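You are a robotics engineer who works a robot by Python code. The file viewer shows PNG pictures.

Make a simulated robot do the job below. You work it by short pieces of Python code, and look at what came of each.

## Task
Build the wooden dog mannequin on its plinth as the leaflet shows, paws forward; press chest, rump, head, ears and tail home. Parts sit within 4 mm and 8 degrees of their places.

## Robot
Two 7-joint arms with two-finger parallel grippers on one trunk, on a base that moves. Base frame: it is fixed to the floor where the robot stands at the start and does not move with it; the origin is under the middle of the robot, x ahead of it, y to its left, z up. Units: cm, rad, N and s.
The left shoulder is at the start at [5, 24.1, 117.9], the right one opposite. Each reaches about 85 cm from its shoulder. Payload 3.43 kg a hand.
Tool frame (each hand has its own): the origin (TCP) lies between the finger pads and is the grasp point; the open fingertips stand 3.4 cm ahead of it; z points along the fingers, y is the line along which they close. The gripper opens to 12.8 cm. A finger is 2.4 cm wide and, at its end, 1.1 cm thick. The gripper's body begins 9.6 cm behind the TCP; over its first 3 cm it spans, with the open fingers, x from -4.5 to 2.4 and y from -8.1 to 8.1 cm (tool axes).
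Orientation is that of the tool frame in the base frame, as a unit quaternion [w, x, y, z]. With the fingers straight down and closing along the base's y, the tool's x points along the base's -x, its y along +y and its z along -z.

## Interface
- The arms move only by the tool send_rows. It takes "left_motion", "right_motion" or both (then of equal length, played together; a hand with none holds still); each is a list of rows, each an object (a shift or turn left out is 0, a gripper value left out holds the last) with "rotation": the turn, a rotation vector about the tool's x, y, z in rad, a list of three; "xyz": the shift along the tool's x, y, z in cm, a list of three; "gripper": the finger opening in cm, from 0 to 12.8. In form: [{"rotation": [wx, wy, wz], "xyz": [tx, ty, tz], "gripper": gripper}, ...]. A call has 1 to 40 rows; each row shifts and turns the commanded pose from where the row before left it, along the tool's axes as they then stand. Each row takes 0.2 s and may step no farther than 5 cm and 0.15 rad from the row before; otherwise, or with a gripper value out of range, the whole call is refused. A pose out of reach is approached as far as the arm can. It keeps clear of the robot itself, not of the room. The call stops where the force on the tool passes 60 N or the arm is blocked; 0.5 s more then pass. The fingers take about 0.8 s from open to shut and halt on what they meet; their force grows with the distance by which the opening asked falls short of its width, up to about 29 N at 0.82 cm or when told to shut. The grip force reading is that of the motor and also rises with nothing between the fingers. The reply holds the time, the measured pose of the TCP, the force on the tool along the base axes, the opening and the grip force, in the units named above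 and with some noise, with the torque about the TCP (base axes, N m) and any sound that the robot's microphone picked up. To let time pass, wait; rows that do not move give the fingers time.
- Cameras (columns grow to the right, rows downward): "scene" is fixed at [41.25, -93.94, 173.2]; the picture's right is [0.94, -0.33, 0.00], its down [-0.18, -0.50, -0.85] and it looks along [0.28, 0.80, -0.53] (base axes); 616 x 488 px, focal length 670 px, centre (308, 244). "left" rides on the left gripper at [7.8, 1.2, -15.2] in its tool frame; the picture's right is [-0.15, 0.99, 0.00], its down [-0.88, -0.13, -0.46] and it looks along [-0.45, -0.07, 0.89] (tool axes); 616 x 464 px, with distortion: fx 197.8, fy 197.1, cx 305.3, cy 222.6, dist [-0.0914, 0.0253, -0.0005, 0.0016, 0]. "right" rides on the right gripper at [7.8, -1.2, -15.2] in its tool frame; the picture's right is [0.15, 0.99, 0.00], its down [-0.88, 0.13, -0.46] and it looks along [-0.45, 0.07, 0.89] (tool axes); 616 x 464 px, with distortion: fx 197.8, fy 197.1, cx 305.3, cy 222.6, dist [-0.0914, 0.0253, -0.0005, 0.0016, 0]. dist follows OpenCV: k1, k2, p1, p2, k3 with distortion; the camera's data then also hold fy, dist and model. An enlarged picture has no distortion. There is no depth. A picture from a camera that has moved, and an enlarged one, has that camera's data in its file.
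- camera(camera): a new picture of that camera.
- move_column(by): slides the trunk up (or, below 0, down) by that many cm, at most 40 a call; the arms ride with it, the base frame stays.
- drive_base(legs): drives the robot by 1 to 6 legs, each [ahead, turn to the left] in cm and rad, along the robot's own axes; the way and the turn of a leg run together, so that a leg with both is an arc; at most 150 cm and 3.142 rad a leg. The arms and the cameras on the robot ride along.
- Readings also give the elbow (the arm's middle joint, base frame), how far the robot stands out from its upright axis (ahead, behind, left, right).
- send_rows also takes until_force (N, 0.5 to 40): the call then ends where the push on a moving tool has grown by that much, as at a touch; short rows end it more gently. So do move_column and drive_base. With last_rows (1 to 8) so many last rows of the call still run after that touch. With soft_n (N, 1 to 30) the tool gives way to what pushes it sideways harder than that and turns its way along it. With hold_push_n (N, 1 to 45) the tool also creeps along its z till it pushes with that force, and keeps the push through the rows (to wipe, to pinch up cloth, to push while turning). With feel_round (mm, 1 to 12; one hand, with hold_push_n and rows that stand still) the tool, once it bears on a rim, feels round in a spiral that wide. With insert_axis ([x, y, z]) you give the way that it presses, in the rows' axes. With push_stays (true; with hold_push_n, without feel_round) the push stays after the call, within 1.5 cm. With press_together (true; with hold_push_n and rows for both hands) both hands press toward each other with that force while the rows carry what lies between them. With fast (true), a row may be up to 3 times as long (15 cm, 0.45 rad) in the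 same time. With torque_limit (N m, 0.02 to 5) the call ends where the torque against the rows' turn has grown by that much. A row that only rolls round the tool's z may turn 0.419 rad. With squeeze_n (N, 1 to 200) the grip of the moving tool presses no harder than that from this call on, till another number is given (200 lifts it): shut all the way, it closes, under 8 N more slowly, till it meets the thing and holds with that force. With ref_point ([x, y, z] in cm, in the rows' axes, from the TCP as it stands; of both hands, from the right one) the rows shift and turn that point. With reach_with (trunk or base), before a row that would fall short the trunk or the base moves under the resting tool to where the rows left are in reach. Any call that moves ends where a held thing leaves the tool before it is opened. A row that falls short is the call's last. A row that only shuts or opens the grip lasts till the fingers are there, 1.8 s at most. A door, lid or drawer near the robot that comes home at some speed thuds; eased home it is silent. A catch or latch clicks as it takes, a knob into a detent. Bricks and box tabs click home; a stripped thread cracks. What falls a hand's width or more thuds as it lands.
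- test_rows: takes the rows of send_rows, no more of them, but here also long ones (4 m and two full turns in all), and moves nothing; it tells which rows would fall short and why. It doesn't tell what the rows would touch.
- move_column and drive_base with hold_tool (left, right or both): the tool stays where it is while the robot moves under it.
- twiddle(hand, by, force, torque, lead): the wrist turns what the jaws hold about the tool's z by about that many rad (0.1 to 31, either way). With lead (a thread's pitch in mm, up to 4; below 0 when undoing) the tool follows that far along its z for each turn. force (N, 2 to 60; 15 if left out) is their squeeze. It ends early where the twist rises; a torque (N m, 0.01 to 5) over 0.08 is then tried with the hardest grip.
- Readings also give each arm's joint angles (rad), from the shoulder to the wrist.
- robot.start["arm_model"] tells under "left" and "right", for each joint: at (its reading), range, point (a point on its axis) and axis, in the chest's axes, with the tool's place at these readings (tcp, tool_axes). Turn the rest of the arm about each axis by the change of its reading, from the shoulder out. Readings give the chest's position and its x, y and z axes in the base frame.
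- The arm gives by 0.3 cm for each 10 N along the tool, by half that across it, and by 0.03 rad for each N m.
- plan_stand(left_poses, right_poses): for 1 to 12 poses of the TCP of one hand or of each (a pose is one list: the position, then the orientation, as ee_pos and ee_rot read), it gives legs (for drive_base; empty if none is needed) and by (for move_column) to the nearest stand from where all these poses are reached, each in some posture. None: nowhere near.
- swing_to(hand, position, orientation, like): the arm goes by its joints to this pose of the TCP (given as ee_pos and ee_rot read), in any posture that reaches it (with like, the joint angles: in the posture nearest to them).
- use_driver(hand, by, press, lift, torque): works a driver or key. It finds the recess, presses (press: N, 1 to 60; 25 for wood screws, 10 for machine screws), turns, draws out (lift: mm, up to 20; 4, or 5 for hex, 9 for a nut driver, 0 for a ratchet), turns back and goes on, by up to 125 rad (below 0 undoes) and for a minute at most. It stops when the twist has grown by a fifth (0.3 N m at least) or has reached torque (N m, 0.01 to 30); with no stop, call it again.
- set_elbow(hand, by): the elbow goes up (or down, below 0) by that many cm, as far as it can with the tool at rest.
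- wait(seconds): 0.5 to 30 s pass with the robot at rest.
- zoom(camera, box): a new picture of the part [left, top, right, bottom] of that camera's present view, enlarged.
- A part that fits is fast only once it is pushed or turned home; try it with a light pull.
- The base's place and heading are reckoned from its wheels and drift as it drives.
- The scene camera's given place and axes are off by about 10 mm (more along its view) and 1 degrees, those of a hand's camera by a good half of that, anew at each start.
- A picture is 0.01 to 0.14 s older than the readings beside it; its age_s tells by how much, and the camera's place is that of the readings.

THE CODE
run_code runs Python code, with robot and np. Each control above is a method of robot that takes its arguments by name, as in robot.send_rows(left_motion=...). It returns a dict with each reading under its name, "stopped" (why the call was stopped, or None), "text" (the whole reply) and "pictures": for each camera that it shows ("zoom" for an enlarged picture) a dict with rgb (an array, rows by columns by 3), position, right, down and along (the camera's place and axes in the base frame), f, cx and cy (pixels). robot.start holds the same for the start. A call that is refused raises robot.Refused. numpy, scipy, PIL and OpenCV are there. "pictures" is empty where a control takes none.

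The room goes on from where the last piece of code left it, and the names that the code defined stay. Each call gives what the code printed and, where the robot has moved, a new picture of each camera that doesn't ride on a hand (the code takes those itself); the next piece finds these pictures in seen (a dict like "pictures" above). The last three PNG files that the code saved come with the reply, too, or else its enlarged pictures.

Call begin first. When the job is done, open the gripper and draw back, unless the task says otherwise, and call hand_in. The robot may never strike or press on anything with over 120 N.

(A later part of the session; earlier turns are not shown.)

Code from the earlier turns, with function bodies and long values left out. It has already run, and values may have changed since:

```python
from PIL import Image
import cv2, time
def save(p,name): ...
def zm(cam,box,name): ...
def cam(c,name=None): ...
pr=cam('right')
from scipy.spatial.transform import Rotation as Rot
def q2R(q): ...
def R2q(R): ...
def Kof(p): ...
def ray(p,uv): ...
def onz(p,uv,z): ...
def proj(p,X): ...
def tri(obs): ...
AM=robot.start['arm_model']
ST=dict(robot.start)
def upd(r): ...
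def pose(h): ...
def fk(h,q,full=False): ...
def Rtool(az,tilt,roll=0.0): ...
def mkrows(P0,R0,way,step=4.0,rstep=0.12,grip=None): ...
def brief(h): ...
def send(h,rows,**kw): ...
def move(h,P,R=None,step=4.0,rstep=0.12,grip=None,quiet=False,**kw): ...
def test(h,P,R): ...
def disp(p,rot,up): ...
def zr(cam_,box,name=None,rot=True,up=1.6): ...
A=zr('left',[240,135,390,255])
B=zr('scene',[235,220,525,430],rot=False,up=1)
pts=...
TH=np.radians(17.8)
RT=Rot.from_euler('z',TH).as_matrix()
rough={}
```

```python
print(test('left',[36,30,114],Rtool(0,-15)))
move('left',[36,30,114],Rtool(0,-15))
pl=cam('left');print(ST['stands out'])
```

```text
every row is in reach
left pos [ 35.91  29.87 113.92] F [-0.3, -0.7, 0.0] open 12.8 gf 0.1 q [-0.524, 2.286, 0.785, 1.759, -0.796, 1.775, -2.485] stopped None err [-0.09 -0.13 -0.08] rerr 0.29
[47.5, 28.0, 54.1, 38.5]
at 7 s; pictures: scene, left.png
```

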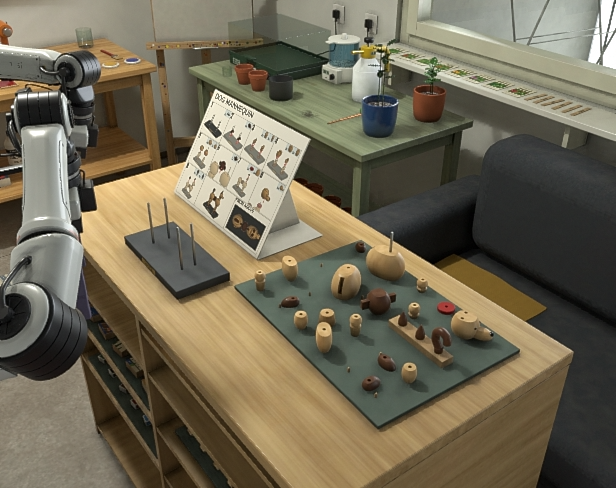

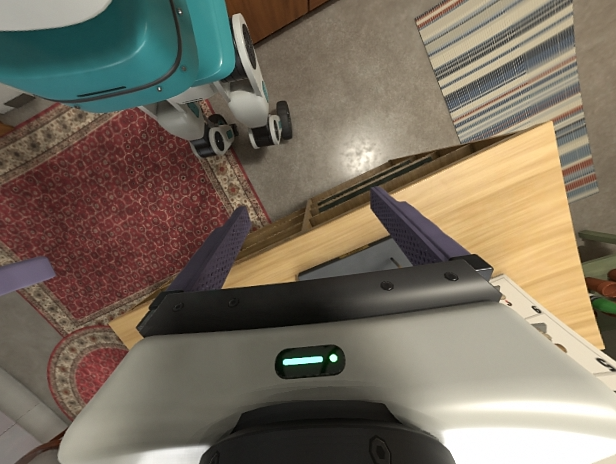

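```python
P_first=dict(position=np.array([28.33,33.67,130.05]),right=np.array([.1459,.9893,.0008]),down=np.array([.8806,-.1303,.4557]),along=np.array([.4509,-.0658,-.8901]),f=197.8,fy=197.1,cx=305.3,cy=222.6,dist=np.array([-0.0914,0.0253,-0.0005,0.0016,0]))
print(pl['position'])
print('screw',tri([(pl,(160,88)),(P_first,(100,41))]))
for uv in [(288,138),(255,149),(199,157),(228,150)]:
    print(uv,onz(pl,uv,4),onz(pl,uv,12))
for uv in [(90,112),(130,108),(200,85)]:
    print(uv,[onz(pl,uv,z) for z in (90,100,110)])
for uv in [(370,29),(330,22)]:
    print(uv,[onz(pr,uv,z) for z in (90,100,110)])
zr('left',[130,0,330,170],'z1.png',rot=False)
print(robot.plan_stand(right_poses=[[98,29,92]+R2q(Rtool(18,0))]))
print(robot.plan_stand(right_poses=[[106,2,92]+R2q(Rtool(18,0))]))
```

```text
[ 32.34  31.24 130.67]
screw (array([14.657,  9.406, 99.065]), array([0.009, 0.009]))
(288, 138) [ 5.398 19.195  4.   ] [ 7.099 19.956 12.   ]
(255, 149) [ 8.596 -2.257  4.   ] [10.095 -0.141 12.   ]
(199, 157) [  7.197 -39.886   4.   ] [  8.785 -35.394  12.   ]
(228, 150) [  6.29  -19.632   4.   ] [  7.935 -16.419  12.   ]
(90, 112) [array([ 11.152, -13.703,  90.   ]), array([ 16.362,  -2.652, 100.   ]), array([ 21.571,   8.399, 110.   ])]
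(130, 108) [array([11.967, -4.486, 90.   ]), array([ 16.977,   4.299, 100.   ]), array([ 21.986,  13.083, 110.   ])]
(200, 85) [array([10.74 , 11.644, 90.   ]), array([ 16.051,  16.462, 100.   ]), array([ 21.362,  21.28 , 110.   ])]
(370, 29) [array([12.499,  2.123, 90.   ]), array([ 16.379,   0.119, 100.   ]), array([ 20.259,  -1.884, 110.   ])]
(330, 22) [array([12.648, -4.801, 90.   ]), array([ 16.493,  -5.192, 100.   ]), array([ 20.339,  -5.583, 110.   ])]
{'stopped': None, 'text': 'legs: None\nby: None', 'legs': None, 'by': None, 'pictures': {}}
{'stopped': None, 'text': 'legs: [[0.0, -0.588], [108.17, 0.0], [0.0, 2.159]]\nby: 0.0', 'legs': [[0.0, -0.588], [108.17, 0.0], [0.0, 2.159]], 'by': 0.0, 'pictures': {}}
at 7 s; pictures: scene, z1.png
```

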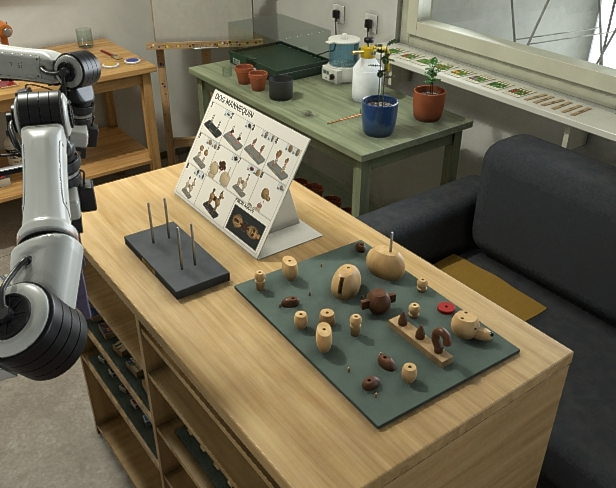

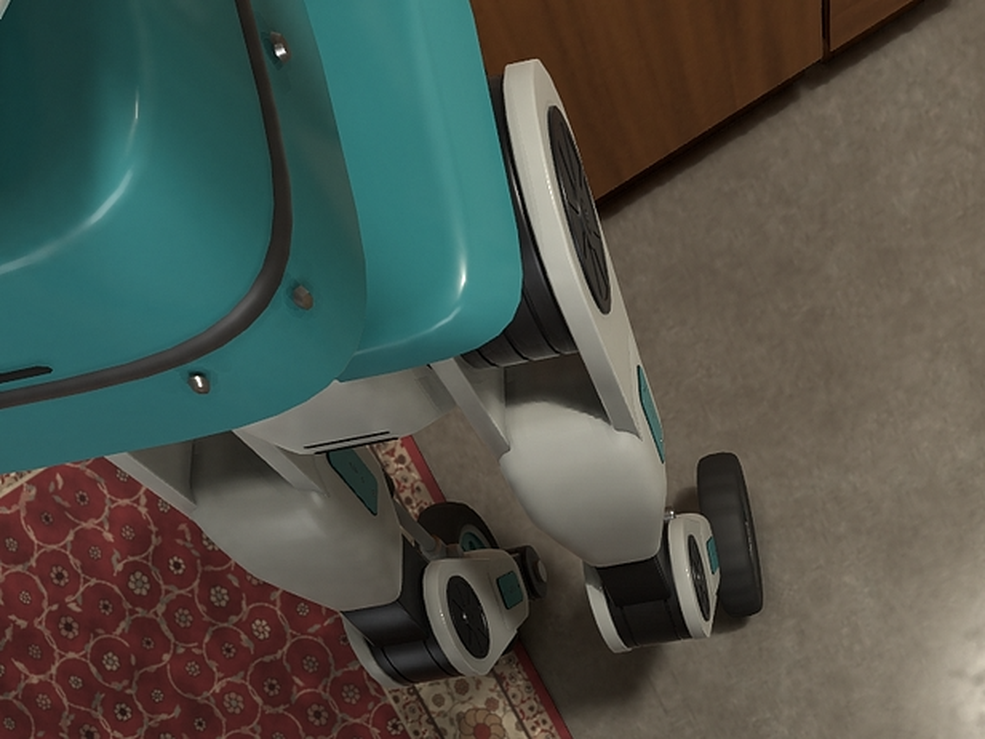

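```python
from scipy.optimize import least_squares
def fkfast(h,q):
    m=AMn[h];R=np.eye(3);t=np.zeros(3);pts=[];axs=[]
    for i in range(7):
        a=m['a'][i];p=m['p'][i];pts.append(R@p+t);axs.append(R@a)
        th=q[i]-m['at'][i];K=m['K'][i];Ri=np.eye(3)+np.sin(th)*K+(1-np.cos(th))*(K@K)
        t=R@(p-Ri@p)+t;R=R@Ri
    return R@m['tcp']+t,R@m['T'],np.array(pts),np.array(axs)
AMn={}
for h in('left','right'):
    m=AM[h];a=np.array(m['axis']);a/=np.linalg.norm(a,axis=1)[:,None]
    AMn[h]=dict(a=a,p=np.array(m['point']),at=np.array(m['at']),tcp=np.array(m['tcp']),T=Rot.from_matrix(np.array(m['tool_axes']).T).as_matrix(),K=[np.array([[0,-x[2],x[1]],[x[2],0,-x[0]],[-x[1],x[0],0]]) for x in a],lo=np.array(m['range'])[:,0],hi=np.array(m['range'])[:,1])
def ik(h,P,R,q0,margin=0.08,it=150):
    m=AMn[h];q=np.clip(np.array(q0,float),m['lo']+margin,m['hi']-margin)
    for _ in range(it):
        p,r,pts,axs=fkfast(h,q)
        e=np.r_[(P-p)/30,cv2.Rodrigues(R@r.T)[0].ravel()]
        if np.linalg.norm(e)<1e-4: break
        J=np.r_[np.cross(axs,p-pts).T/30,axs.T]
        for _ in range(2):
            dq=J.T@np.linalg.solve(J@J.T+2e-3*np.eye(6),e)
            bad=((q<=m['lo']+margin+1e-9)&(dq<0))|((q>=m['hi']-margin-1e-9)&(dq>0))
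            if not bad.any(): break
            J[:,bad]=0
        dq*=min(1,0.3/max(1e-9,np.abs(dq).max()))
        q=np.clip(q+dq,m['lo']+margin,m['hi']-margin)
    return q,np.linalg.norm(e[:3])*30,np.linalg.norm(e[3:]),pts[3]
def chk(ub,vb,hd,targets,h='right',q0=None,zc=117.8):
    Rb=Rot.from_euler('z',hd,degrees=True).as_matrix()
    for k,(P,az) in targets.items():
        Pc=Rb.T@(np.array(P)-[ub,vb,zc]);Rc=Rb.T@Rtool(az,0)
        q,e,er,el=ik(h,Pc,Rc,q0 if q0 is not None else AM[h]['at'])
        print(f"{k:9s} e={e:.2f} er={er:.3f} q={q.round(2)} elbow z={el[2]+zc:.0f}")
tg={k:([v[0],v[1],92],0) for k,v in rough.items() if k in('shinA','pawC','pawD','hockA','collar','headL','armB','rump','thighB')}
tg.update(rear=([65,27,93],0),front=([65,15,93],0),rearhi=([65,27,116],0),fronthi=([65,14,124],0))
print(tri([(pl,(274,130)),(P_first,(255,78)),(pr,(370,85))]),tri([(pl,(219,141)),(P_first,(195,96)),(pr,(282,72))]))
chk(22.8,-9.3,60,tg)
print();chk(22.8,-4,50,tg)
```

```text
(array([ 9.542, 17.037, 40.536]), array([0.654, 0.511, 1.16 ])) (array([  4.375, -21.622,  11.827]), array([2.568, 0.73 , 1.844]))
shinA     e=0.00 er=0.000 q=[ 1.34  1.59 -1.42  2.14 -1.61  1.5  -1.54] elbow z=118
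thighB    e=0.00 er=0.000 q=[ 1.51  2.43 -1.64  2.3  -1.61  1.46 -2.23] elbow z=119
rump      e=0.00 er=0.000 q=[ 1.34  1.73 -1.45  1.64 -1.54  1.46 -2.19] elbow z=119
hockA     e=0.00 er=0.000 q=[ 1.41  1.58 -1.5   0.9  -1.51  1.5  -2.78] elbow z=118
collar    e=0.26 er=0.009 q=[ 1.75  1.71 -1.78  0.88 -1.57  1.52 -2.92] elbow z=117
armB      e=0.00 er=0.000 q=[ 1.17  2.49 -1.68  1.76 -1.31  1.17 -2.89] elbow z=127
headL     e=1.17 er=0.045 q=[ 1.6   1.9  -1.66  1.04 -1.57  1.49 -2.92] elbow z=117
pawC      e=2.77 er=0.053 q=[ 0.54  2.49 -1.72  2.04 -0.96  0.63 -2.92] elbow z=138
pawD      e=0.00 er=0.000 q=[ 1.4   1.17 -1.34  0.77 -1.67  1.57 -2.5 ] elbow z=116
rear      e=0.00 er=0.000 q=[ 1.5   0.6  -1.5   1.47 -1.64  1.6  -1.23] elbow z=116
front     e=0.00 er=0.000 q=[ 1.46  0.97 -1.48  1.97 -1.63  1.6  -1.1 ] elbow z=116
rearhi    e=0.00 er=0.000 q=[ 1.96  0.48 -1.49  1.2  -1.33  1.93 -1.32] elbow z=129
fronthi   e=0.00 er=0.000 q=[ 2.45  0.74 -1.86  1.52 -0.94  1.92 -1.3 ] elbow z=136

shinA     e=0.00 er=0.000 q=[ 1.34  1.45 -1.4   2.11 -1.62  1.53 -1.62] elbow z=117
thighB    e=0.00 er=0.000 q=[ 1.42  2.25 -1.59  2.22 -1.58  1.41 -2.3 ] elbow z=120
rump      e=0.00 er=0.000 q=[ 1.32  1.55 -1.38  1.56 -1.57  1.51 -2.26] elbow z=118
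hockA     e=0.00 er=0.000 q=[ 1.4   1.34 -1.41  0.72 -1.59  1.54 -2.89] elbow z=117
collar    e=1.29 er=0.045 q=[ 1.23  1.52 -1.29  0.84 -1.57  1.49 -2.92] elbow z=117
armB      e=0.00 er=0.000 q=[ 1.63  2.3  -1.65  1.66 -1.61  1.54 -2.9 ] elbow z=117
headL     e=2.11 er=0.080 q=[ 1.56  1.7  -1.65  0.99 -1.57  1.46 -2.92] elbow z=118
pawC      e=0.00 er=0.000 q=[ 0.98  2.49 -1.61  2.   -1.27  1.02 -2.85] elbow z=131
pawD      e=0.00 er=0.000 q=[ 1.44  0.94 -1.34  0.62 -1.71  1.58 -2.61] elbow z=116
rear      e=0.00 er=0.000 q=[ 1.5   0.48 -1.51  1.5  -1.63  1.59 -1.26] elbow z=116
front     e=0.00 er=0.000 q=[ 1.47  0.86 -1.49  1.98 -1.63  1.6  -1.15] elbow z=116
rearhi    e=0.00 er=0.000 q=[ 1.94  0.37 -1.45  1.23 -1.32  1.92 -1.34] elbow z=129
fronthi   e=0.00 er=0.000 q=[ 2.38  0.67 -1.74  1.53 -0.94  1.93 -1.35] elbow z=136
at 7 s; pictures: none, as the robot has not moved
```

```python
move('left',[34,30,119],Rtool(0,0))
r=upd(robot.drive_base(legs=[[0,-0.283],[22.9,0],[0,0.283+np.radians(72.8)]]))
print(r['text'])
pr=cam('right');pl=cam('left')
```

```text
left pos [ 34.22  29.98 119.24] F [-1.2, 0.6, 0.1] open 12.8 gf 0.1 q [-0.29, 2.18, 0.834, 1.902, -0.857, 1.763, -2.389] stopped None err [ 0.22 -0.02  0.24] rerr 0.4
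time_s: 14.4
left_ee_pos: [3.84, 35.27, 118.93]
left_ee_rot: [-0.001, -0.592, 0.806, 0.001]
left_force: [-0.4, 0.4, 1.0]
left_moment: [-0.04, -0.02, -0.01]
left_opening: 12.8
left_gripper_force: 0.2
left_joint angles: [-0.291, 2.182, 0.833, 1.902, -0.857, 1.761, -2.391]
left_elbow: [-20.8, 19.36, 135.42]
right_ee_pos: [38.21, 27.04, 117.7]
right_ee_rot: [0.0, -0.59, 0.808, 0.0]
right_force: [-0.2, -0.5, -0.7]
right_moment: [0.02, 0.05, -0.04]
right_opening: 12.79
right_gripper_force: 0.0
right_joint angles: [1.888, 0.319, -1.171, 1.676, -1.183, 2.011, -1.635]
right_elbow: [62.51, 15.67, 127.96]
trunk travel left (down, up): [-35.0, 5.1]
robot x, y, heading: [22.15, -6.21, 1.263]
stands out: [41.3, 28.0, 56.0, 38.6]
chest position: [21.98, -6.52, 117.81]
chest axes: [[0.3038, 0.9527, -0.0001], [-0.9527, 0.3038, 0.0003], [0.0003, 0.0, 1.0]]
at 14 s; pictures: scene, right.png, left.png
```

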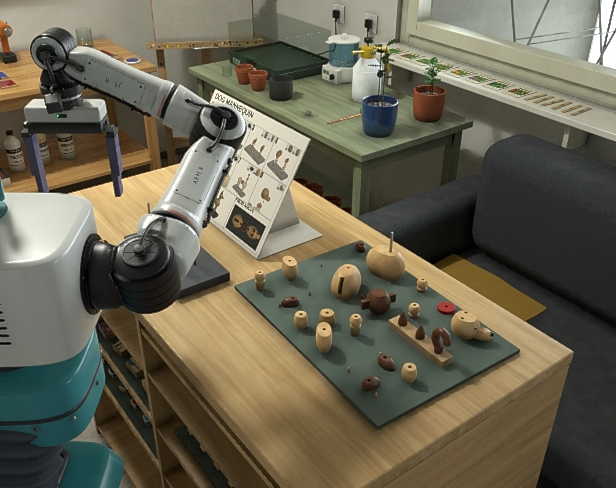

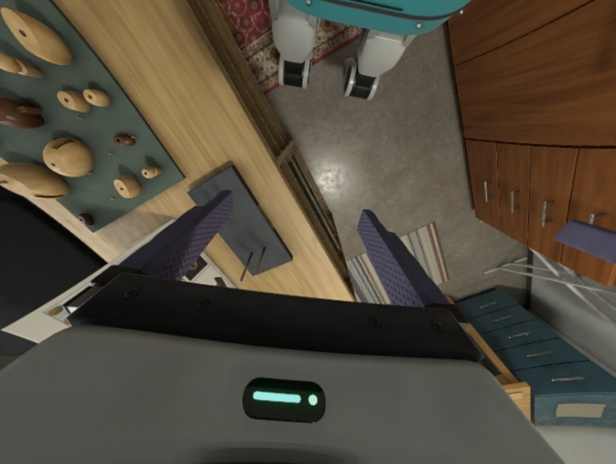

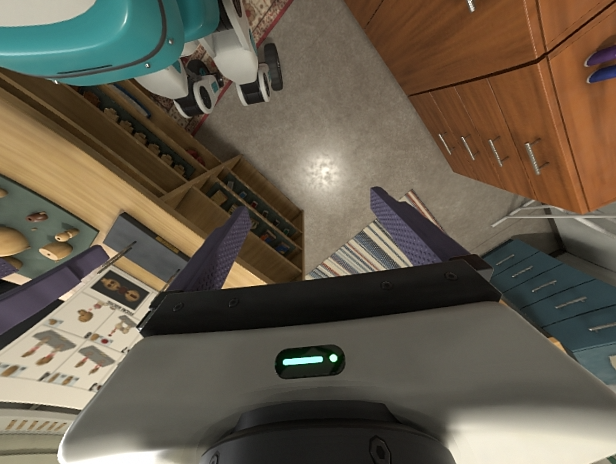

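```python
def pose(h): return RT.T@np.array(ST[h+'_ee_pos'],float),RT.T@q2R(ST[h+'_ee_rot'])
def force(h): return RT.T@np.array(ST[h+'_force'],float)
def yawof(R): return np.degrees(np.arctan2(-R[0,1],R[1,1]))
def brief(h):
    P,R=pose(h)
    return f"{h} pos {P.round(2)} yaw {yawof(R):.1f} F {force(h).round(1)} open {ST[h+'_opening']} gf {ST[h+'_gripper_force']} q {np.round(ST[h+'_joint angles'],2).tolist()} stopped {ST['stopped']}"
def totab(p):
    q=dict(p)
    for k in('position','right','down','along'): q[k]=RT.T@np.array(p[k],float)
    return q
def cam(c,name=None,show=True):
    r=robot.camera(camera=c); p=totab(r['pictures'][c]);p['cam']=c
    if show: save(p,name or c+'.png')
    return p
def zr(cam_,box,name=None,rot=True,up=1.6):
    r=robot.zoom(camera=cam_,box=[float(b) for b in box]); q=disp(totab(r['pictures']['zoom']),rot,up)
    q['cam']=cam_
    if name: save(q,name)
    return q
print(brief('right'))
print(test('right',[48,17,117],Rtool(90,-5)))
move('right',[48,17,117],Rtool(90,-5))
pr=cam('right'); print(pr['position'])
zr('right',[200,0,420,170],'z1.png',rot=False)
r=robot.camera(camera='right');print(r.keys());print(r['text'])
```

```text
right pos [ 44.65  14.06 117.7 ] yaw 54.5 F [-0.3 -0.4 -0.7] open 12.79 gf 0.0 q [1.89, 0.32, -1.17, 1.68, -1.18, 2.01, -1.64] stopped None
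every row is in reach
right pos [ 48.17  16.99 116.98] yaw 90.2 F [ 0.1  0.5 -1.2] open 12.79 gf 0.2 q [2.06, 0.31, -1.5, 1.46, -1.06, 1.9, -2.52] stopped None err [ 0.169 -0.012 -0.02 ] rerr 0.54
[ 49.245  10.656 133.01 ]
dict_keys(['stopped', 'text', 'taken', 'pictures'])
taken
at 16 s; pictures: scene, right.png, z1.png
```

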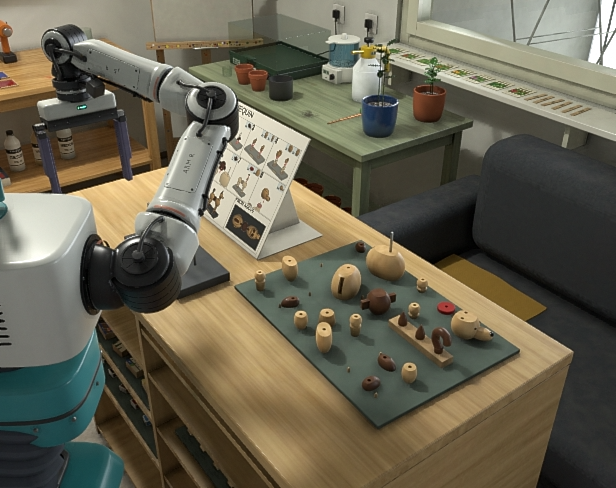

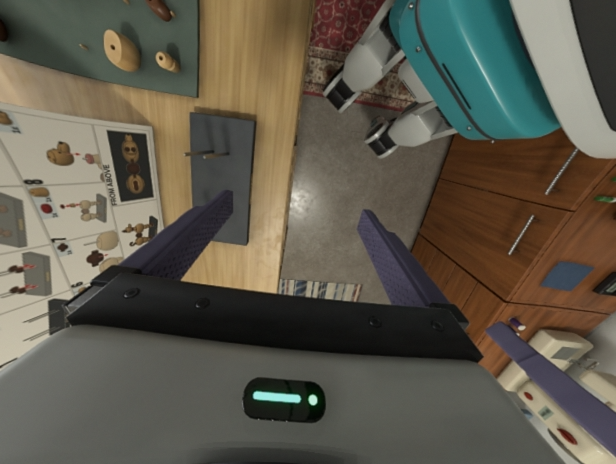

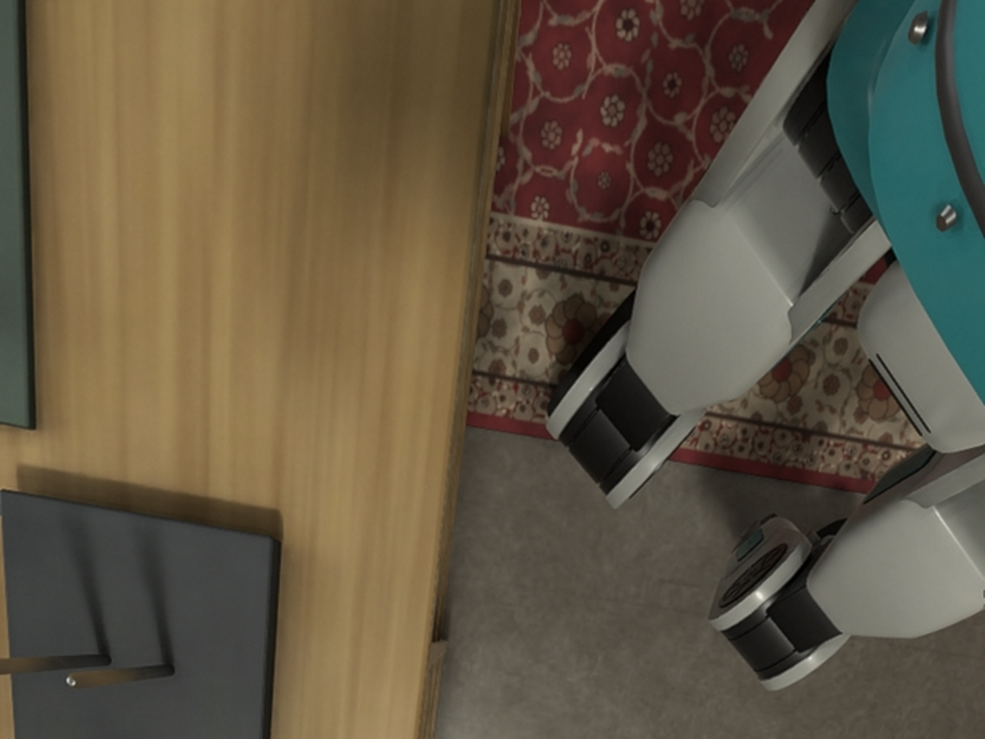

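```python
Z=zr('right',[200,0,420,170],'z1.png',rot=False)
print('knee',[onz(Z,(547,420),z) for z in (10,30,40,45)])
print('cab bottom',onz(Z,(470,400),0),onz(Z,(440,690),0),'top',onz(Z,(460,400),87),onz(Z,(420,690),87))
print('hip',[onz(Z,(810,20),z) for z in (60,70,80)],'chest',[onz(Z,(828,90),z) for z in (85,95)])
print(RT.T@np.array(ST['chest position']))
```

```text
knee [array([ 41.385, -17.948,  10.   ]), array([ 42.663, -13.297,  30.   ]), array([ 43.302, -10.972,  40.   ]), array([43.621, -9.809, 45.   ])]
cab bottom [ 52.266 -21.01    0.   ] [51.439 19.338  0.   ] top [50.787 -0.222 87.   ] [51.13  13.824 87.   ]
hip [array([ 30.707, -32.171,  60.   ]), array([ 33.246, -26.305,  70.   ]), array([ 35.786, -20.439,  80.   ])] chest [array([ 35.485, -15.345,  85.   ]), array([38.351, -9.929, 95.   ])]
[ 18.857 -12.808 117.74 ]
at 16 s; pictures: z1.png
```

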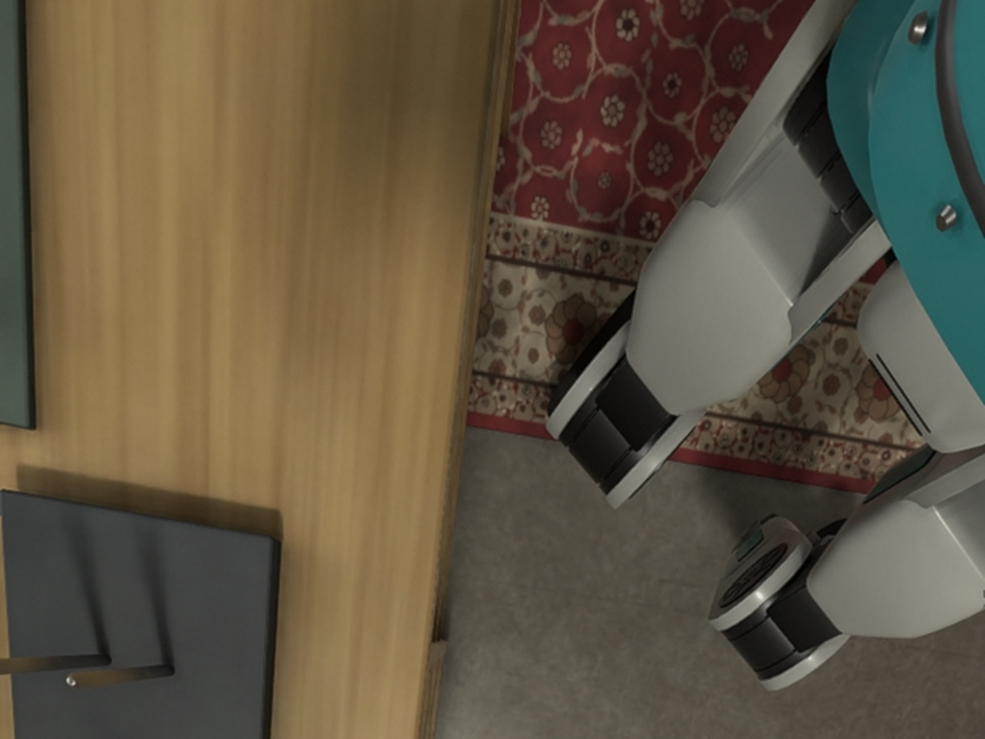

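```python
r=upd(robot.drive_base(legs=[[6.5,0]]))
print(r['text'])
print(RT.T@np.array(ST['chest position']))
for i in range(4):
    upd(robot.wait(seconds=0.5));print(pose('right')[0],ST['right_ee_rot'],pose('left')[0],ST['chest position'],ST['robot x, y, heading'],ST['right_force'])
Z=zr('right',[200,0,420,170],'z1.png',rot=False)
```

```text
time_s: 17.4
left_ee_pos: [5.81, 41.41, 118.87]
left_ee_rot: [-0.001, -0.591, 0.806, 0.001]
left_force: [-0.1, -0.3, -0.3]
left_moment: [0.01, 0.0, -0.01]
left_opening: 12.8
left_gripper_force: 0.0
left_joint angles: [-0.29, 2.182, 0.834, 1.901, -0.855, 1.765, -2.393]
left_elbow: [-19.01, 25.54, 135.43]
right_ee_pos: [42.56, 36.93, 116.95]
right_ee_rot: [0.027, 0.807, -0.589, 0.035]
right_force: [-0.3, -0.7, -0.7]
right_moment: [-0.01, 0.01, -0.03]
right_opening: 12.79
right_gripper_force: 0.0
right_joint angles: [2.065, 0.312, -1.503, 1.463, -1.059, 1.897, -2.517]
right_elbow: [63.67, 20.12, 131.81]
trunk travel left (down, up): [-34.9, 5.2]
robot x, y, heading: [23.91, -0.28, 1.263]
stands out: [48.0, 28.0, 56.0, 37.9]
chest position: [23.92, -0.21, 117.88]
chest axes: [[0.3046, 0.9525, -0.0007], [-0.9525, 0.3046, 0.0], [0.0002, 0.0007, 1.0]]
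[ 22.711  -7.512 117.88 ]
[ 51.803  22.123 116.98 ] [0.028, 0.806, -0.59, 0.035] [ 18.163  37.629 118.9  ] [23.91, -0.24, 117.89] [23.93, -0.25, 1.263] [-0.7, -0.3, -0.2]
[ 51.806  22.133 116.98 ] [0.028, 0.806, -0.59, 0.035] [ 18.172  37.626 118.9  ] [23.92, -0.24, 117.89] [23.93, -0.24, 1.263] [-0.1, 0.7, 0.7]
[ 51.806  22.133 116.98 ] [0.028, 0.806, -0.59, 0.035] [ 18.172  37.626 118.9  ] [23.92, -0.23, 117.89] [23.93, -0.24, 1.263] [0.1, 0.3, 1.0]
[ 51.806  22.133 116.98 ] [0.028, 0.806, -0.59, 0.035] [ 18.172  37.626 118.9  ] [23.92, -0.23, 117.89] [23.93, -0.24, 1.263] [0.1, -0.6, -0.5]
at 19 s; pictures: scene, z1.png
```

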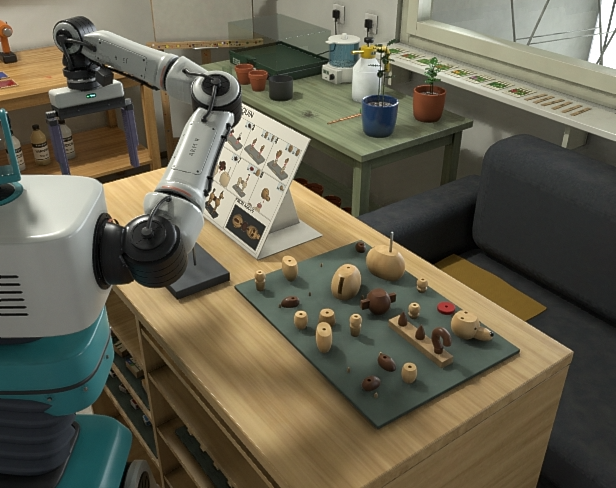

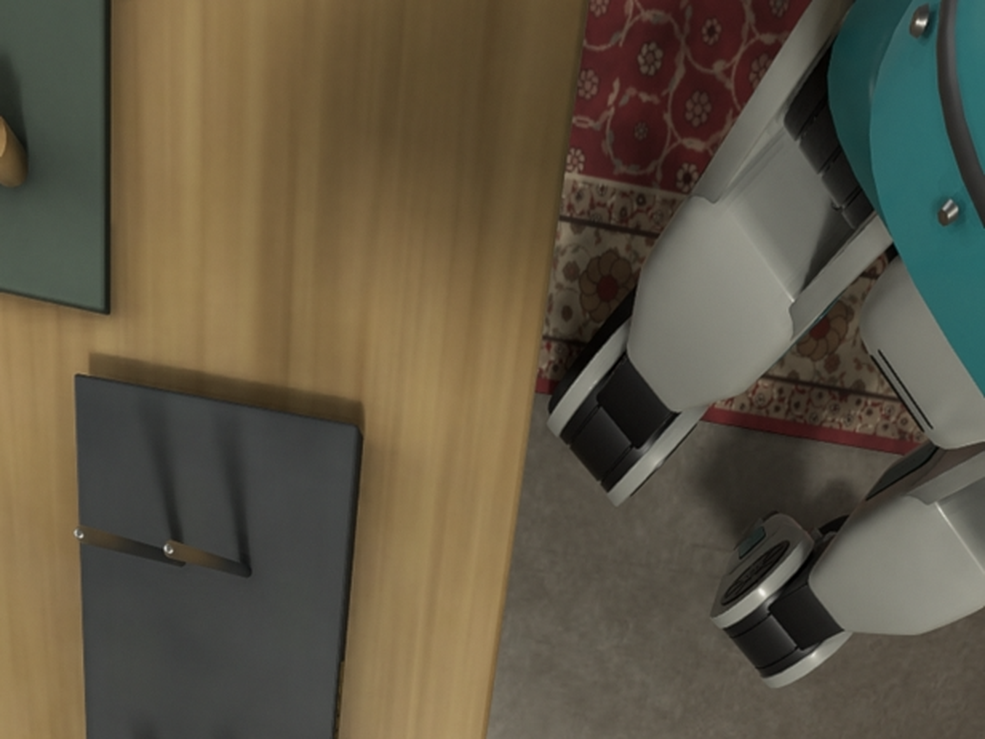

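```python
print(test('right',[66,0,114],Rtool(0,0)))
move('right',[66,0,114],Rtool(0,0))
print(test('right',[82,-14,106],Rtool(-10,0)))
move('right',[82,-14,106],Rtool(-10,0))
pr=cam('right')
im=pr['rgb'].copy()
for k,X in rough.items():
    u,v=proj(pr,X);cv2.circle(im,(int(u),int(v)),3,(255,0,0),1)
Image.fromarray(im).resize((1232,928)).save('right.png')
```

```text
every row is in reach
right pos [ 65.88  -0.04 114.09] yaw -0.1 F [ 0.4 -0.2  0.1] open 12.79 gf 0.1 q [2.39, 1.22, -1.77, 2.11, -1.03, 1.91, -1.23] stopped None err [-0.119 -0.042  0.09 ] rerr 0.18
right hand would fall short: row 4, 5, 6 (row 4: joint 1, 6 at its end (1 is at the shoulder); short by 3.4 cm and 0.017 rad; another posture of the arm reaches the last pose; with reach_with the robot looks for a place from which the rows are in reach)
right pos [ 74.36  -7.08 109.93] yaw -5.3 F [ 0.1 -0.3 -0.2] open 12.79 gf 0.0 q [2.72, 1.53, -2.17, 2.07, -1.26, 2.02, -1.51] stopped None err [-7.635  6.918  3.93 ] rerr 4.72
at 25 s; pictures: scene, right.png
```

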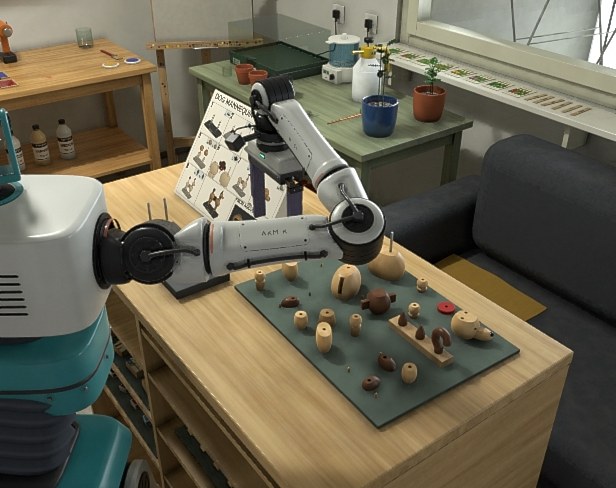

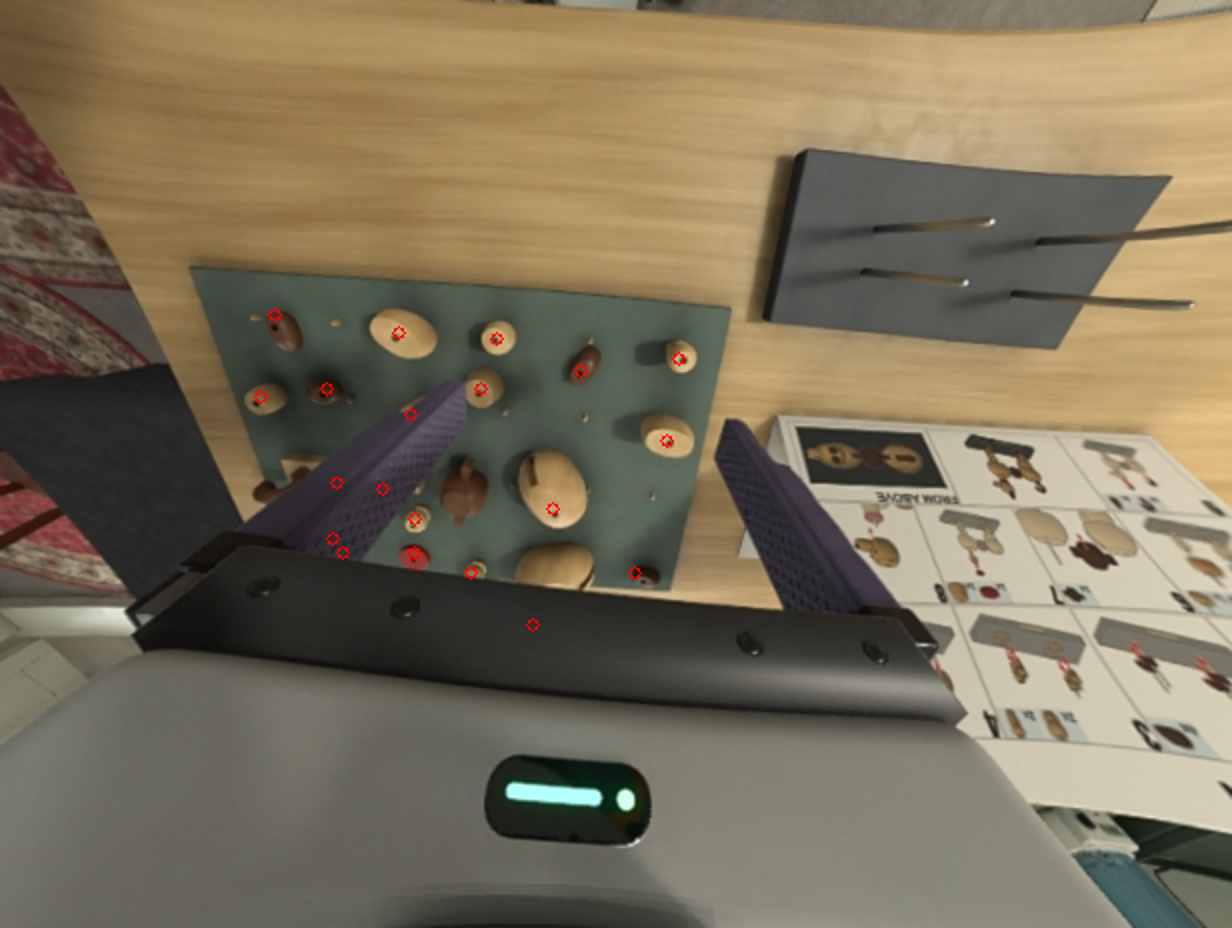

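```python
class Short(Exception): pass
def move(h,P,R=None,step=4.0,rstep=0.12,grip=None,quiet=False,check=True,**kw):
    P0,R0=pose(h)
    rows=mkrows(P0,R0,[(P,R)],step,rstep,grip)
    for i in range(0,len(rows),40):
        if check:
            t=robot.test_rows(**{h+'_motion':rows[i:i+40]})['text']
            if 'every row is in reach' not in t: print(brief(h)); raise Short(t)
        r=send(h,rows[i:i+40],**kw)
        if r['stopped']: break
    P1,R1=pose(h)
    if not quiet or r['stopped']:
        print(brief(h),'err',(P1-np.array(P)).round(2),'rerr',None if R is None else round(np.degrees(Rot.from_matrix(R1.T@R).magnitude()),2))
    return r
r=upd(robot.move_column(by=5));print(brief('right'),ST['chest position'],ST['trunk travel left (down, up)'])
move('right',[72,-5,107],Rtool(-10,0))
print(ST['right_elbow'])
r=upd(robot.set_elbow(hand='right',by=123-ST['right_elbow'][2]));print(r['text'])
```

```text
right pos [ 74.22  -7.1  114.82] yaw -5.3 F [ 0.7  0.2 -0.1] open 12.79 gf 0.0 q [2.74, 1.53, -2.2, 2.07, -1.26, 2.02, -1.51] stopped None [23.85, -0.24, 122.83] [-39.9, 0.2]
right pos [ 72.14  -4.99 106.96] yaw -10.1 F [ 0.5 -0.1 -0.4] open 12.79 gf 0.0 q [2.57, 1.58, -2.27, 2.22, -1.39, 1.81, -1.35] stopped None err [ 0.14  0.01 -0.04] rerr 0.12
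[78.26, -10.61, 123.18]
time_s: 27.7
left_ee_pos: [5.87, 41.31, 124.0]
left_ee_rot: [-0.001, -0.591, 0.806, 0.001]
left_force: [-0.1, 0.0, 0.1]
left_moment: [-0.02, 0.01, 0.01]
left_opening: 12.8
left_gripper_force: 0.1
left_joint angles: [-0.293, 2.18, 0.838, 1.902, -0.857, 1.766, -2.389]
left_elbow: [-18.8, 25.67, 140.46]
right_ee_pos: [70.18, 17.28, 106.95]
right_ee_rot: [-0.001, -0.068, 0.998, 0.0]
right_force: [-1.2, -0.3, -0.4]
right_moment: [0.01, 0.0, -0.02]
right_opening: 12.79
right_gripper_force: 0.0
right_joint angles: [2.573, 1.581, -2.272, 2.222, -1.391, 1.813, -1.351]
right_elbow: [78.26, -10.61, 123.18]
trunk travel left (down, up): [-39.9, 0.2]
robot x, y, heading: [23.93, -0.24, 1.263]
stands out: [39.0, 28.0, 56.0, 61.3]
chest position: [23.85, -0.26, 122.83]
chest axes: [[0.3046, 0.9525, 0.0], [-0.9525, 0.3046, 0.0], [0.0, 0.0, 1.0]]
at 28 s; pictures: scene
```

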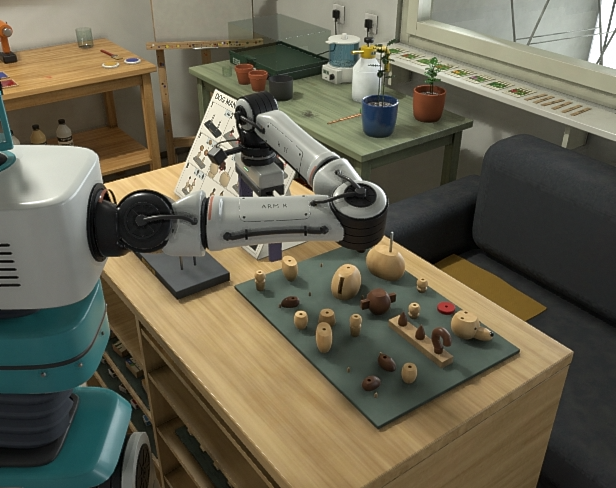

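```python
def chest():
    Rc=RT.T@np.array(ST['chest axes']).T; return RT.T@np.array(ST['chest position']),Rc
def ikt(h,P,R,q0):
    c,Rc=chest(); return ik(h,Rc.T@(np.array(P,float)-c),Rc.T@R,q0)
def fkt(h,q):
    c,Rc=chest();p,r,pts,_=fkfast(h,np.array(q,float)); return Rc@p+c,Rc@r,pts@Rc.T+c
def ikpref(h,P,R,qp,w=np.array([1,0.05,0.3,0.05,0.1,0.05,0.02]),q0=None):
    c,Rc=chest();Pc=Rc.T@(np.array(P,float)-c);Rr=Rc.T@R;m=AMn[h]
    def f(q):
        p,r,_,_=fkfast(h,q); return np.r_[(p-Pc)*3,cv2.Rodrigues(Rr@r.T)[0].ravel()*100,w*(q-qp)]
    s=least_squares(f,np.clip(qp if q0 is None else q0,m['lo']+.2,m['hi']-.2),bounds=(m['lo']+.1,m['hi']-.1))
    return s.x,np.linalg.norm(s.fun[:3])/3,np.linalg.norm(s.fun[3:6])/100
def swing(h,P,R,q,show=True):
    r=upd(robot.swing_to(hand=h,position=[float(x) for x in RT@np.array(P,float)],orientation=R2q(RT@R),like=[float(x) for x in q]))
    if show: print(brief(h))
    return r
qp=np.array([1.5,1.58,-1.3,2.2,-1.4,1.8,-1.35])
q,e,er=ikpref('right',[73,-6,107],Rtool(-10,0),qp);print(q,e,er)
q0=np.array(ST['right_joint angles'])
for s in np.linspace(0,1,5): print(fkt('right',q0+(q-q0)*s)[0])
swing('right',[73,-6,107],Rtool(-10,0),q)
```

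```text
[ 1.51   1.617 -1.223  2.205 -1.396  1.798 -1.407] 3.6601063855889446e-05 0.0
[ 72.015  -4.972 107.128]
[ 72.156  -5.12  106.991]
[ 72.378  -5.369 106.917]
[ 72.668  -5.68  106.918]
[ 73.002  -6.    107.   ]
right pos [ 72.99  -5.91 107.14] yaw -10.0 F [-0.6 -0.  -0.1] open 12.79 gf 0.0 q [1.8, 1.61, -1.52, 2.21, -1.41, 1.8, -1.4] stopped None
at 30 s; pictures: scene
```

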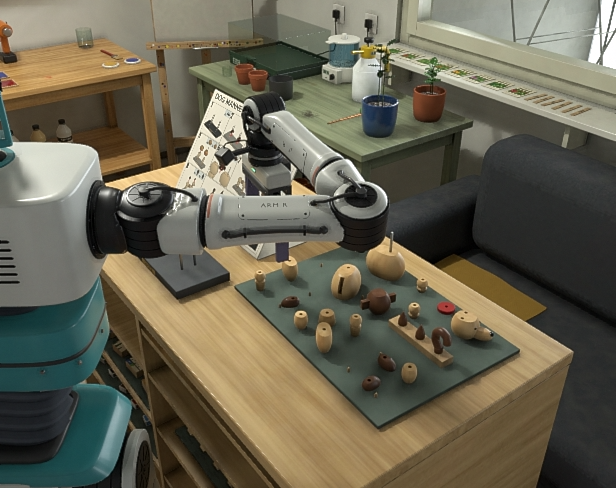

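```python
CAL={'left':np.zeros(6),'right':np.zeros(6),'scene':np.zeros(6)}
def corr(p,c=None):
    q=dict(p);c=CAL[p['cam']] if c is None else c
    R=p['R0']@Rot.from_rotvec(c[3:]).as_matrix()
    q['position']=p['pos0']+p['R0']@c[:3];q['right'],q['down'],q['along']=R.T
    return q
def prep(p,c):
    q=totab(p);q['cam']=c;q['pos0']=q['position'].copy()
    q['R0']=Rot.from_matrix(np.c_[q['right'],q['down'],q['along']]).as_matrix()
    return corr(q)
LAST={}
def cam(c,name=None,show=True):
    p=prep(robot.camera(camera=c)['pictures'][c],c);LAST[c]=p
    if show: save(p,name or c+'.png')
    return p
def grab(c,box):
    return prep(robot.zoom(camera=c,box=[float(b) for b in box])['pictures']['zoom'],c)
def zr(c,box,name=None,rot=False,up=1.6):
    q=disp(grab(c,box),rot,up)
    if name: save(q,name)
    return q
def boxat(c,X,w=103):
    H=488 if c=='scene' else 464
    u,v=proj(LAST[c],X);h=w*H/616
    u=np.clip(u,w/2,616-w/2);v=np.clip(v,h/2,H-h/2)
    return [u-w/2,v-h/2,u+w/2,v+h/2]
def zat(c,X,w=103): return grab(c,boxat(c,X,w))
def findhole(p,X,rs=0.9,dia=0.55):
    uv=proj(p,X);d=(np.array(X)-p['position'])@p['along'];s=p['f']/d
    g=cv2.GaussianBlur(p['rgb'].astype(np.float32)[...,0],(0,0),0.8)
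    R=int((rs+dia)*s);x0,y0=int(uv[0])-R,int(uv[1])-R
    if x0<0 or y0<0 or x0+2*R>=g.shape[1] or y0+2*R>=g.shape[0]: return None
    w=g[y0:y0+2*R,x0:x0+2*R]
    k=int(dia*s*1.5)|1
    cl=cv2.morphologyEx(w,cv2.MORPH_CLOSE,cv2.getStructuringElement(cv2.MORPH_ELLIPSE,(k,k)))
    m=(w<0.62*cl).astype(np.uint8)
    n,lab,st,ce=cv2.connectedComponentsWithStats(m)
    o,dr=ray(p,uv);A=np.pi*(dia*s/2)**2*abs(dr[2])/(dr@p['along'])
    best=None
    for i in range(1,n):
        a=st[i,4]
        if not 0.5*A<a<1.6*A: continue
        cs,_=cv2.findContours((lab==i).astype(np.uint8),cv2.RETR_EXTERNAL,cv2.CHAIN_APPROX_NONE)
        hull=cv2.convexHull(cs[0]);ha=cv2.contourArea(hull)
        if cv2.contourArea(cs[0])<0.88*ha: continue
        c=ce[i]+[x0,y0];dd=np.linalg.norm(c-uv)/s
        if dd<rs and(best is None or dd<best[1]): best=(c,dd,a/A)
    return best
def light(p): return {k:v for k,v in p.items() if k!='rgb'}
def tile(ims,name,cols=6):
    h=max(i.shape[0] for i in ims);w=max(i.shape[1] for i in ims);rows=(len(ims)+cols-1)//cols
    T=np.zeros((rows*h,min(cols,len(ims))*w,3),np.uint8)
    for k,i in enumerate(ims): T[k//cols*h:k//cols*h+i.shape[0],k%cols*w:k%cols*w+i.shape[1]]=i
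    Image.fromarray(T).save(name)
def crop(p,uv,r=80,label='',mark=None,up=1):
    M=np.float32([[up,0,r*up-uv[0]*up],[0,up,r*up-uv[1]*up]])
    im=cv2.warpAffine(p['rgb'],M,(2*r*up,2*r*up),flags=cv2.INTER_CUBIC)
    if mark is not None:
        for mk in np.atleast_2d(mark):
            c=(np.array(mk)-uv+r)*up;cv2.drawMarker(im,(int(round(c[0])),int(round(c[1]))),(0,255,0),cv2.MARKER_CROSS,7,1)
    cv2.putText(im,label,(2,12),0,0.45,(255,255,0),1);return im
HOLES=['shinA','thighA','armA','neck','thighB','shinB','rump','hockA','hockB','collar','armB','pawA','pawB','pawC','pawD','headL','headR']
W={k:np.array(v) for k,v in rough.items()}
OBS=[]
def survey(c,keys,name='z1.png',rs=0.9):
    p0=cam(c,show=False);ims=[]
    for k in keys:
        u,v=proj(p0,W[k])
        if (W[k]-p0['position'])@p0['along']<5 or not(40<u<576 and 30<v<(275 if c!='scene' else 460)): continue
        p=zat(c,W[k]);b=findhole(p,W[k],rs)
        if b is not None: OBS.append((k,light(p),b[0],ST['time_s']))
        ims.append(crop(p,proj(p,W[k]),80,k+(' %.2f'%b[2] if b else ' -'),b[0] if b else None))
    if name: tile(ims,name)
    return ims
move('right',[84,-16,104],Rtool(-20,0))
t=time.time();survey('right',HOLES);print(time.time()-t)
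```

```text
right pos [ 84.04 -16.07 104.04] yaw -20.0 F [-0.4 -0.5  0.2] open 12.79 gf 0.0 q [1.72, 1.82, -1.54, 1.88, -1.56, 1.75, -1.78] stopped None err [ 0.04 -0.07  0.04] rerr 0.26
18.91367220878601
at 32 s; pictures: scene, z1.png
```

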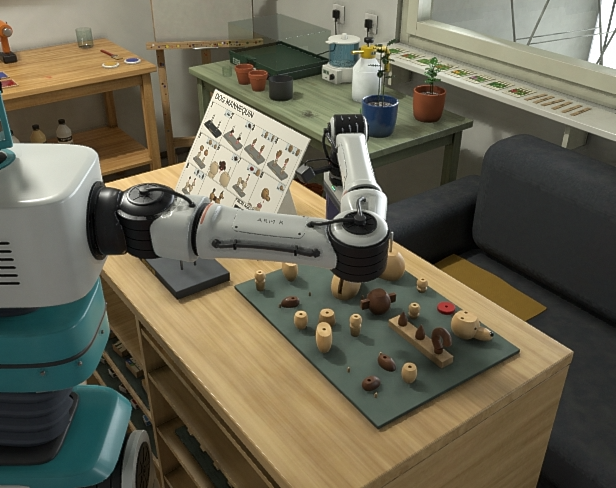

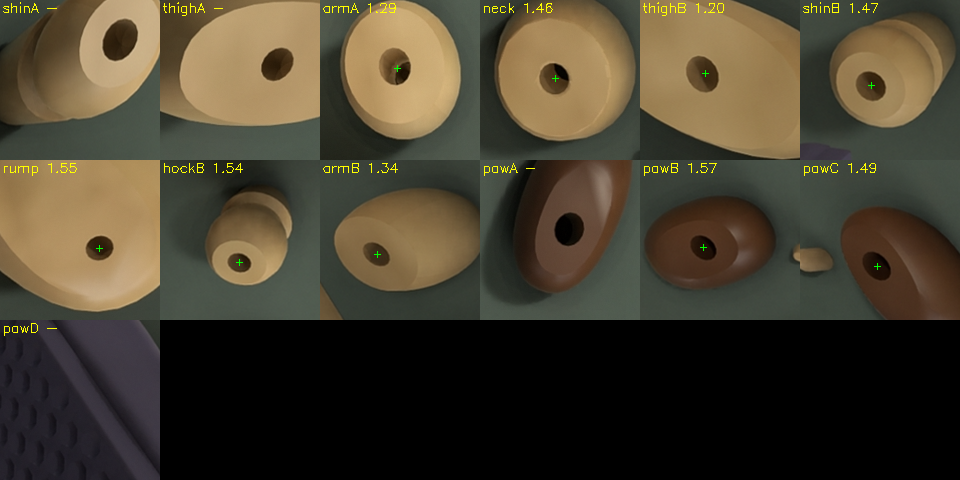

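```python
def ortho(p,X,half=1.5,res=0.015):
    """top-down patch on the plane z=X[2]; picture right = -v, picture up = +u (as seen from the table's front)"""
    n=int(round(2*half/res));a=(np.arange(n)-(n-1)/2)*res
    U=X[0]-a[:,None]+0*a[None,:];V=X[1]-a[None,:]+0*a[:,None]
    D=np.stack([U,V,np.full_like(U,X[2])],-1)-p['position']
    zc=D@p['along'];x=(D@p['right'])/zc;y=(D@p['down'])/zc
    if 'dist' in p:
        k1,k2,p1,p2,_=p['dist'];r2=x*x+y*y;k=1+k1*r2+k2*r2*r2
        x,y=x*k+2*p1*x*y+p2*(r2+2*x*x),y*k+p1*(r2+2*y*y)+2*p2*x*y
    mx=(p['f']*x+p['cx']).astype(np.float32);my=(p.get('fy',p['f'])*y+p['cy']).astype(np.float32)
    return cv2.remap(p['rgb'],mx,my,cv2.INTER_CUBIC,borderMode=cv2.BORDER_CONSTANT)
def o2w(X,px,n,res): return np.array([X[0]-(px[1]-(n-1)/2)*res,X[1]-(px[0]-(n-1)/2)*res,X[2]])
from scipy.ndimage import map_coordinates
def findhole(p,X,rs=0.9,dia=0.68,res=0.015):
    half=rs+dia;im=ortho(p,X,half,res);n=im.shape[0]
    g=np.log(cv2.GaussianBlur(im[...,0].astype(np.float32),(0,0),1.0)+12)
    r=dia/2/res;ang=np.linspace(0,2*np.pi,24,endpoint=False)
    gs=cv2.GaussianBlur(g,(0,0),1.5);S=[]
    def sh(dx,dy): return cv2.warpAffine(gs,np.float32([[1,0,-dx],[0,1,-dy]]),(n,n),borderMode=cv2.BORDER_REPLICATE)
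    for a in ang: S.append(np.clip(sh(1.3*r*np.cos(a),1.3*r*np.sin(a))-sh(.7*r*np.cos(a),.7*r*np.sin(a)),-0.3,0.45))
    S=np.mean(S,0);yy,xx=np.mgrid[:n,:n];S[np.hypot(xx-n/2,yy-n/2)>rs/res]=-1
    y,x=np.unravel_index(S.argmax(),S.shape)
    if S[y,x]<0.22: return None
    ys,xs=np.nonzero((S>S[y,x]-0.02)&(np.hypot(xx-x,yy-y)<r*0.6));c=np.array([xs.mean(),ys.mean()])
    gl=cv2.GaussianBlur(im[...,0].astype(np.float32),(0,0),1.0)
    ang=np.linspace(0,2*np.pi,48,endpoint=False);rr=r
    for it in range(3):
        t=np.arange(rr*(0.7 if it==0 else 0.8),rr*(1.3 if it==0 else 1.2),0.25);E=[]
        for a in ang:
            v=map_coordinates(gl,[c[1]+t*np.sin(a),c[0]+t*np.cos(a)],order=1);d=np.gradient(v);j=d.argmax()
            w=np.clip(d-0.6*d[j],0,None)*(np.abs(t-t[j])<3)
            if w.sum()<=0: continue
            tt=(w*t).sum()/w.sum();E.append(c+tt*np.array([np.cos(a),np.sin(a)]))
        E=np.array(E)
        if len(E)<30: return None
        s=least_squares(lambda z:np.linalg.norm(E-z[:2],axis=1)-z[2],np.r_[c,rr],loss='soft_l1',f_scale=0.5);c=s.x[:2];rr=s.x[2]
    rms=np.sqrt(np.mean(s.fun**2))*res
    if rms>0.025 or not 0.75<2*rr*res/dia<1.25: return None
    Xw=o2w(X,c,n,res)
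    return proj(p,Xw),Xw,2*rr*res,rms
def survey(c,keys,name='z1.png',rs=0.9):
    p0=cam(c,show=False);ims=[]
    for k in keys:
        u,v=proj(p0,W[k])
        if (W[k]-p0['position'])@p0['along']<5 or not(40<u<576 and 30<v<(285 if c!='scene' else 460)): continue
        p=zat(c,W[k]);b=findhole(p,W[k],rs)
        if b is not None: OBS.append((k,light(p),b[0],ST['time_s']))
        ims.append(crop(p,proj(p,W[k]),80,k+(' %.2f'%b[2] if b else ' -'),b[0] if b else None))
    if name: tile(ims,name)
    return ims
OBS=[]
W['pawC']=W['pawC']+[1.0,0,0];W['pawD']=W['pawD']+[1.0,0.5,0]
ims=survey('right',HOLES,None,1.1)
move('right',[90,-22,103],Rtool(-90,0));ims+=survey('right',HOLES,None,1.1)
move('right',[84,-24,103],Rtool(-180,0));ims+=survey('right',HOLES,None,1.1)
tile(ims,'z1.png',8)
```

```text
right pos [ 89.96 -22.11 102.87] yaw -90.4 F [-0.1 -0.3 -0.1] open 12.79 gf 0.1 q [1.65, 1.84, -1.51, 1.62, -1.59, 1.71, -0.84] stopped None err [-0.04 -0.11 -0.13] rerr 0.46
right pos [ 83.97 -23.95 102.79] yaw -179.7 F [-0.9  0.1 -1.3] open 12.79 gf 0.0 q [1.62, 2.02, -1.47, 1.87, -1.55, 1.72, 0.8] stopped None err [-0.03  0.05 -0.21] rerr 0.36
at 38 s; pictures: scene, z1.png
```

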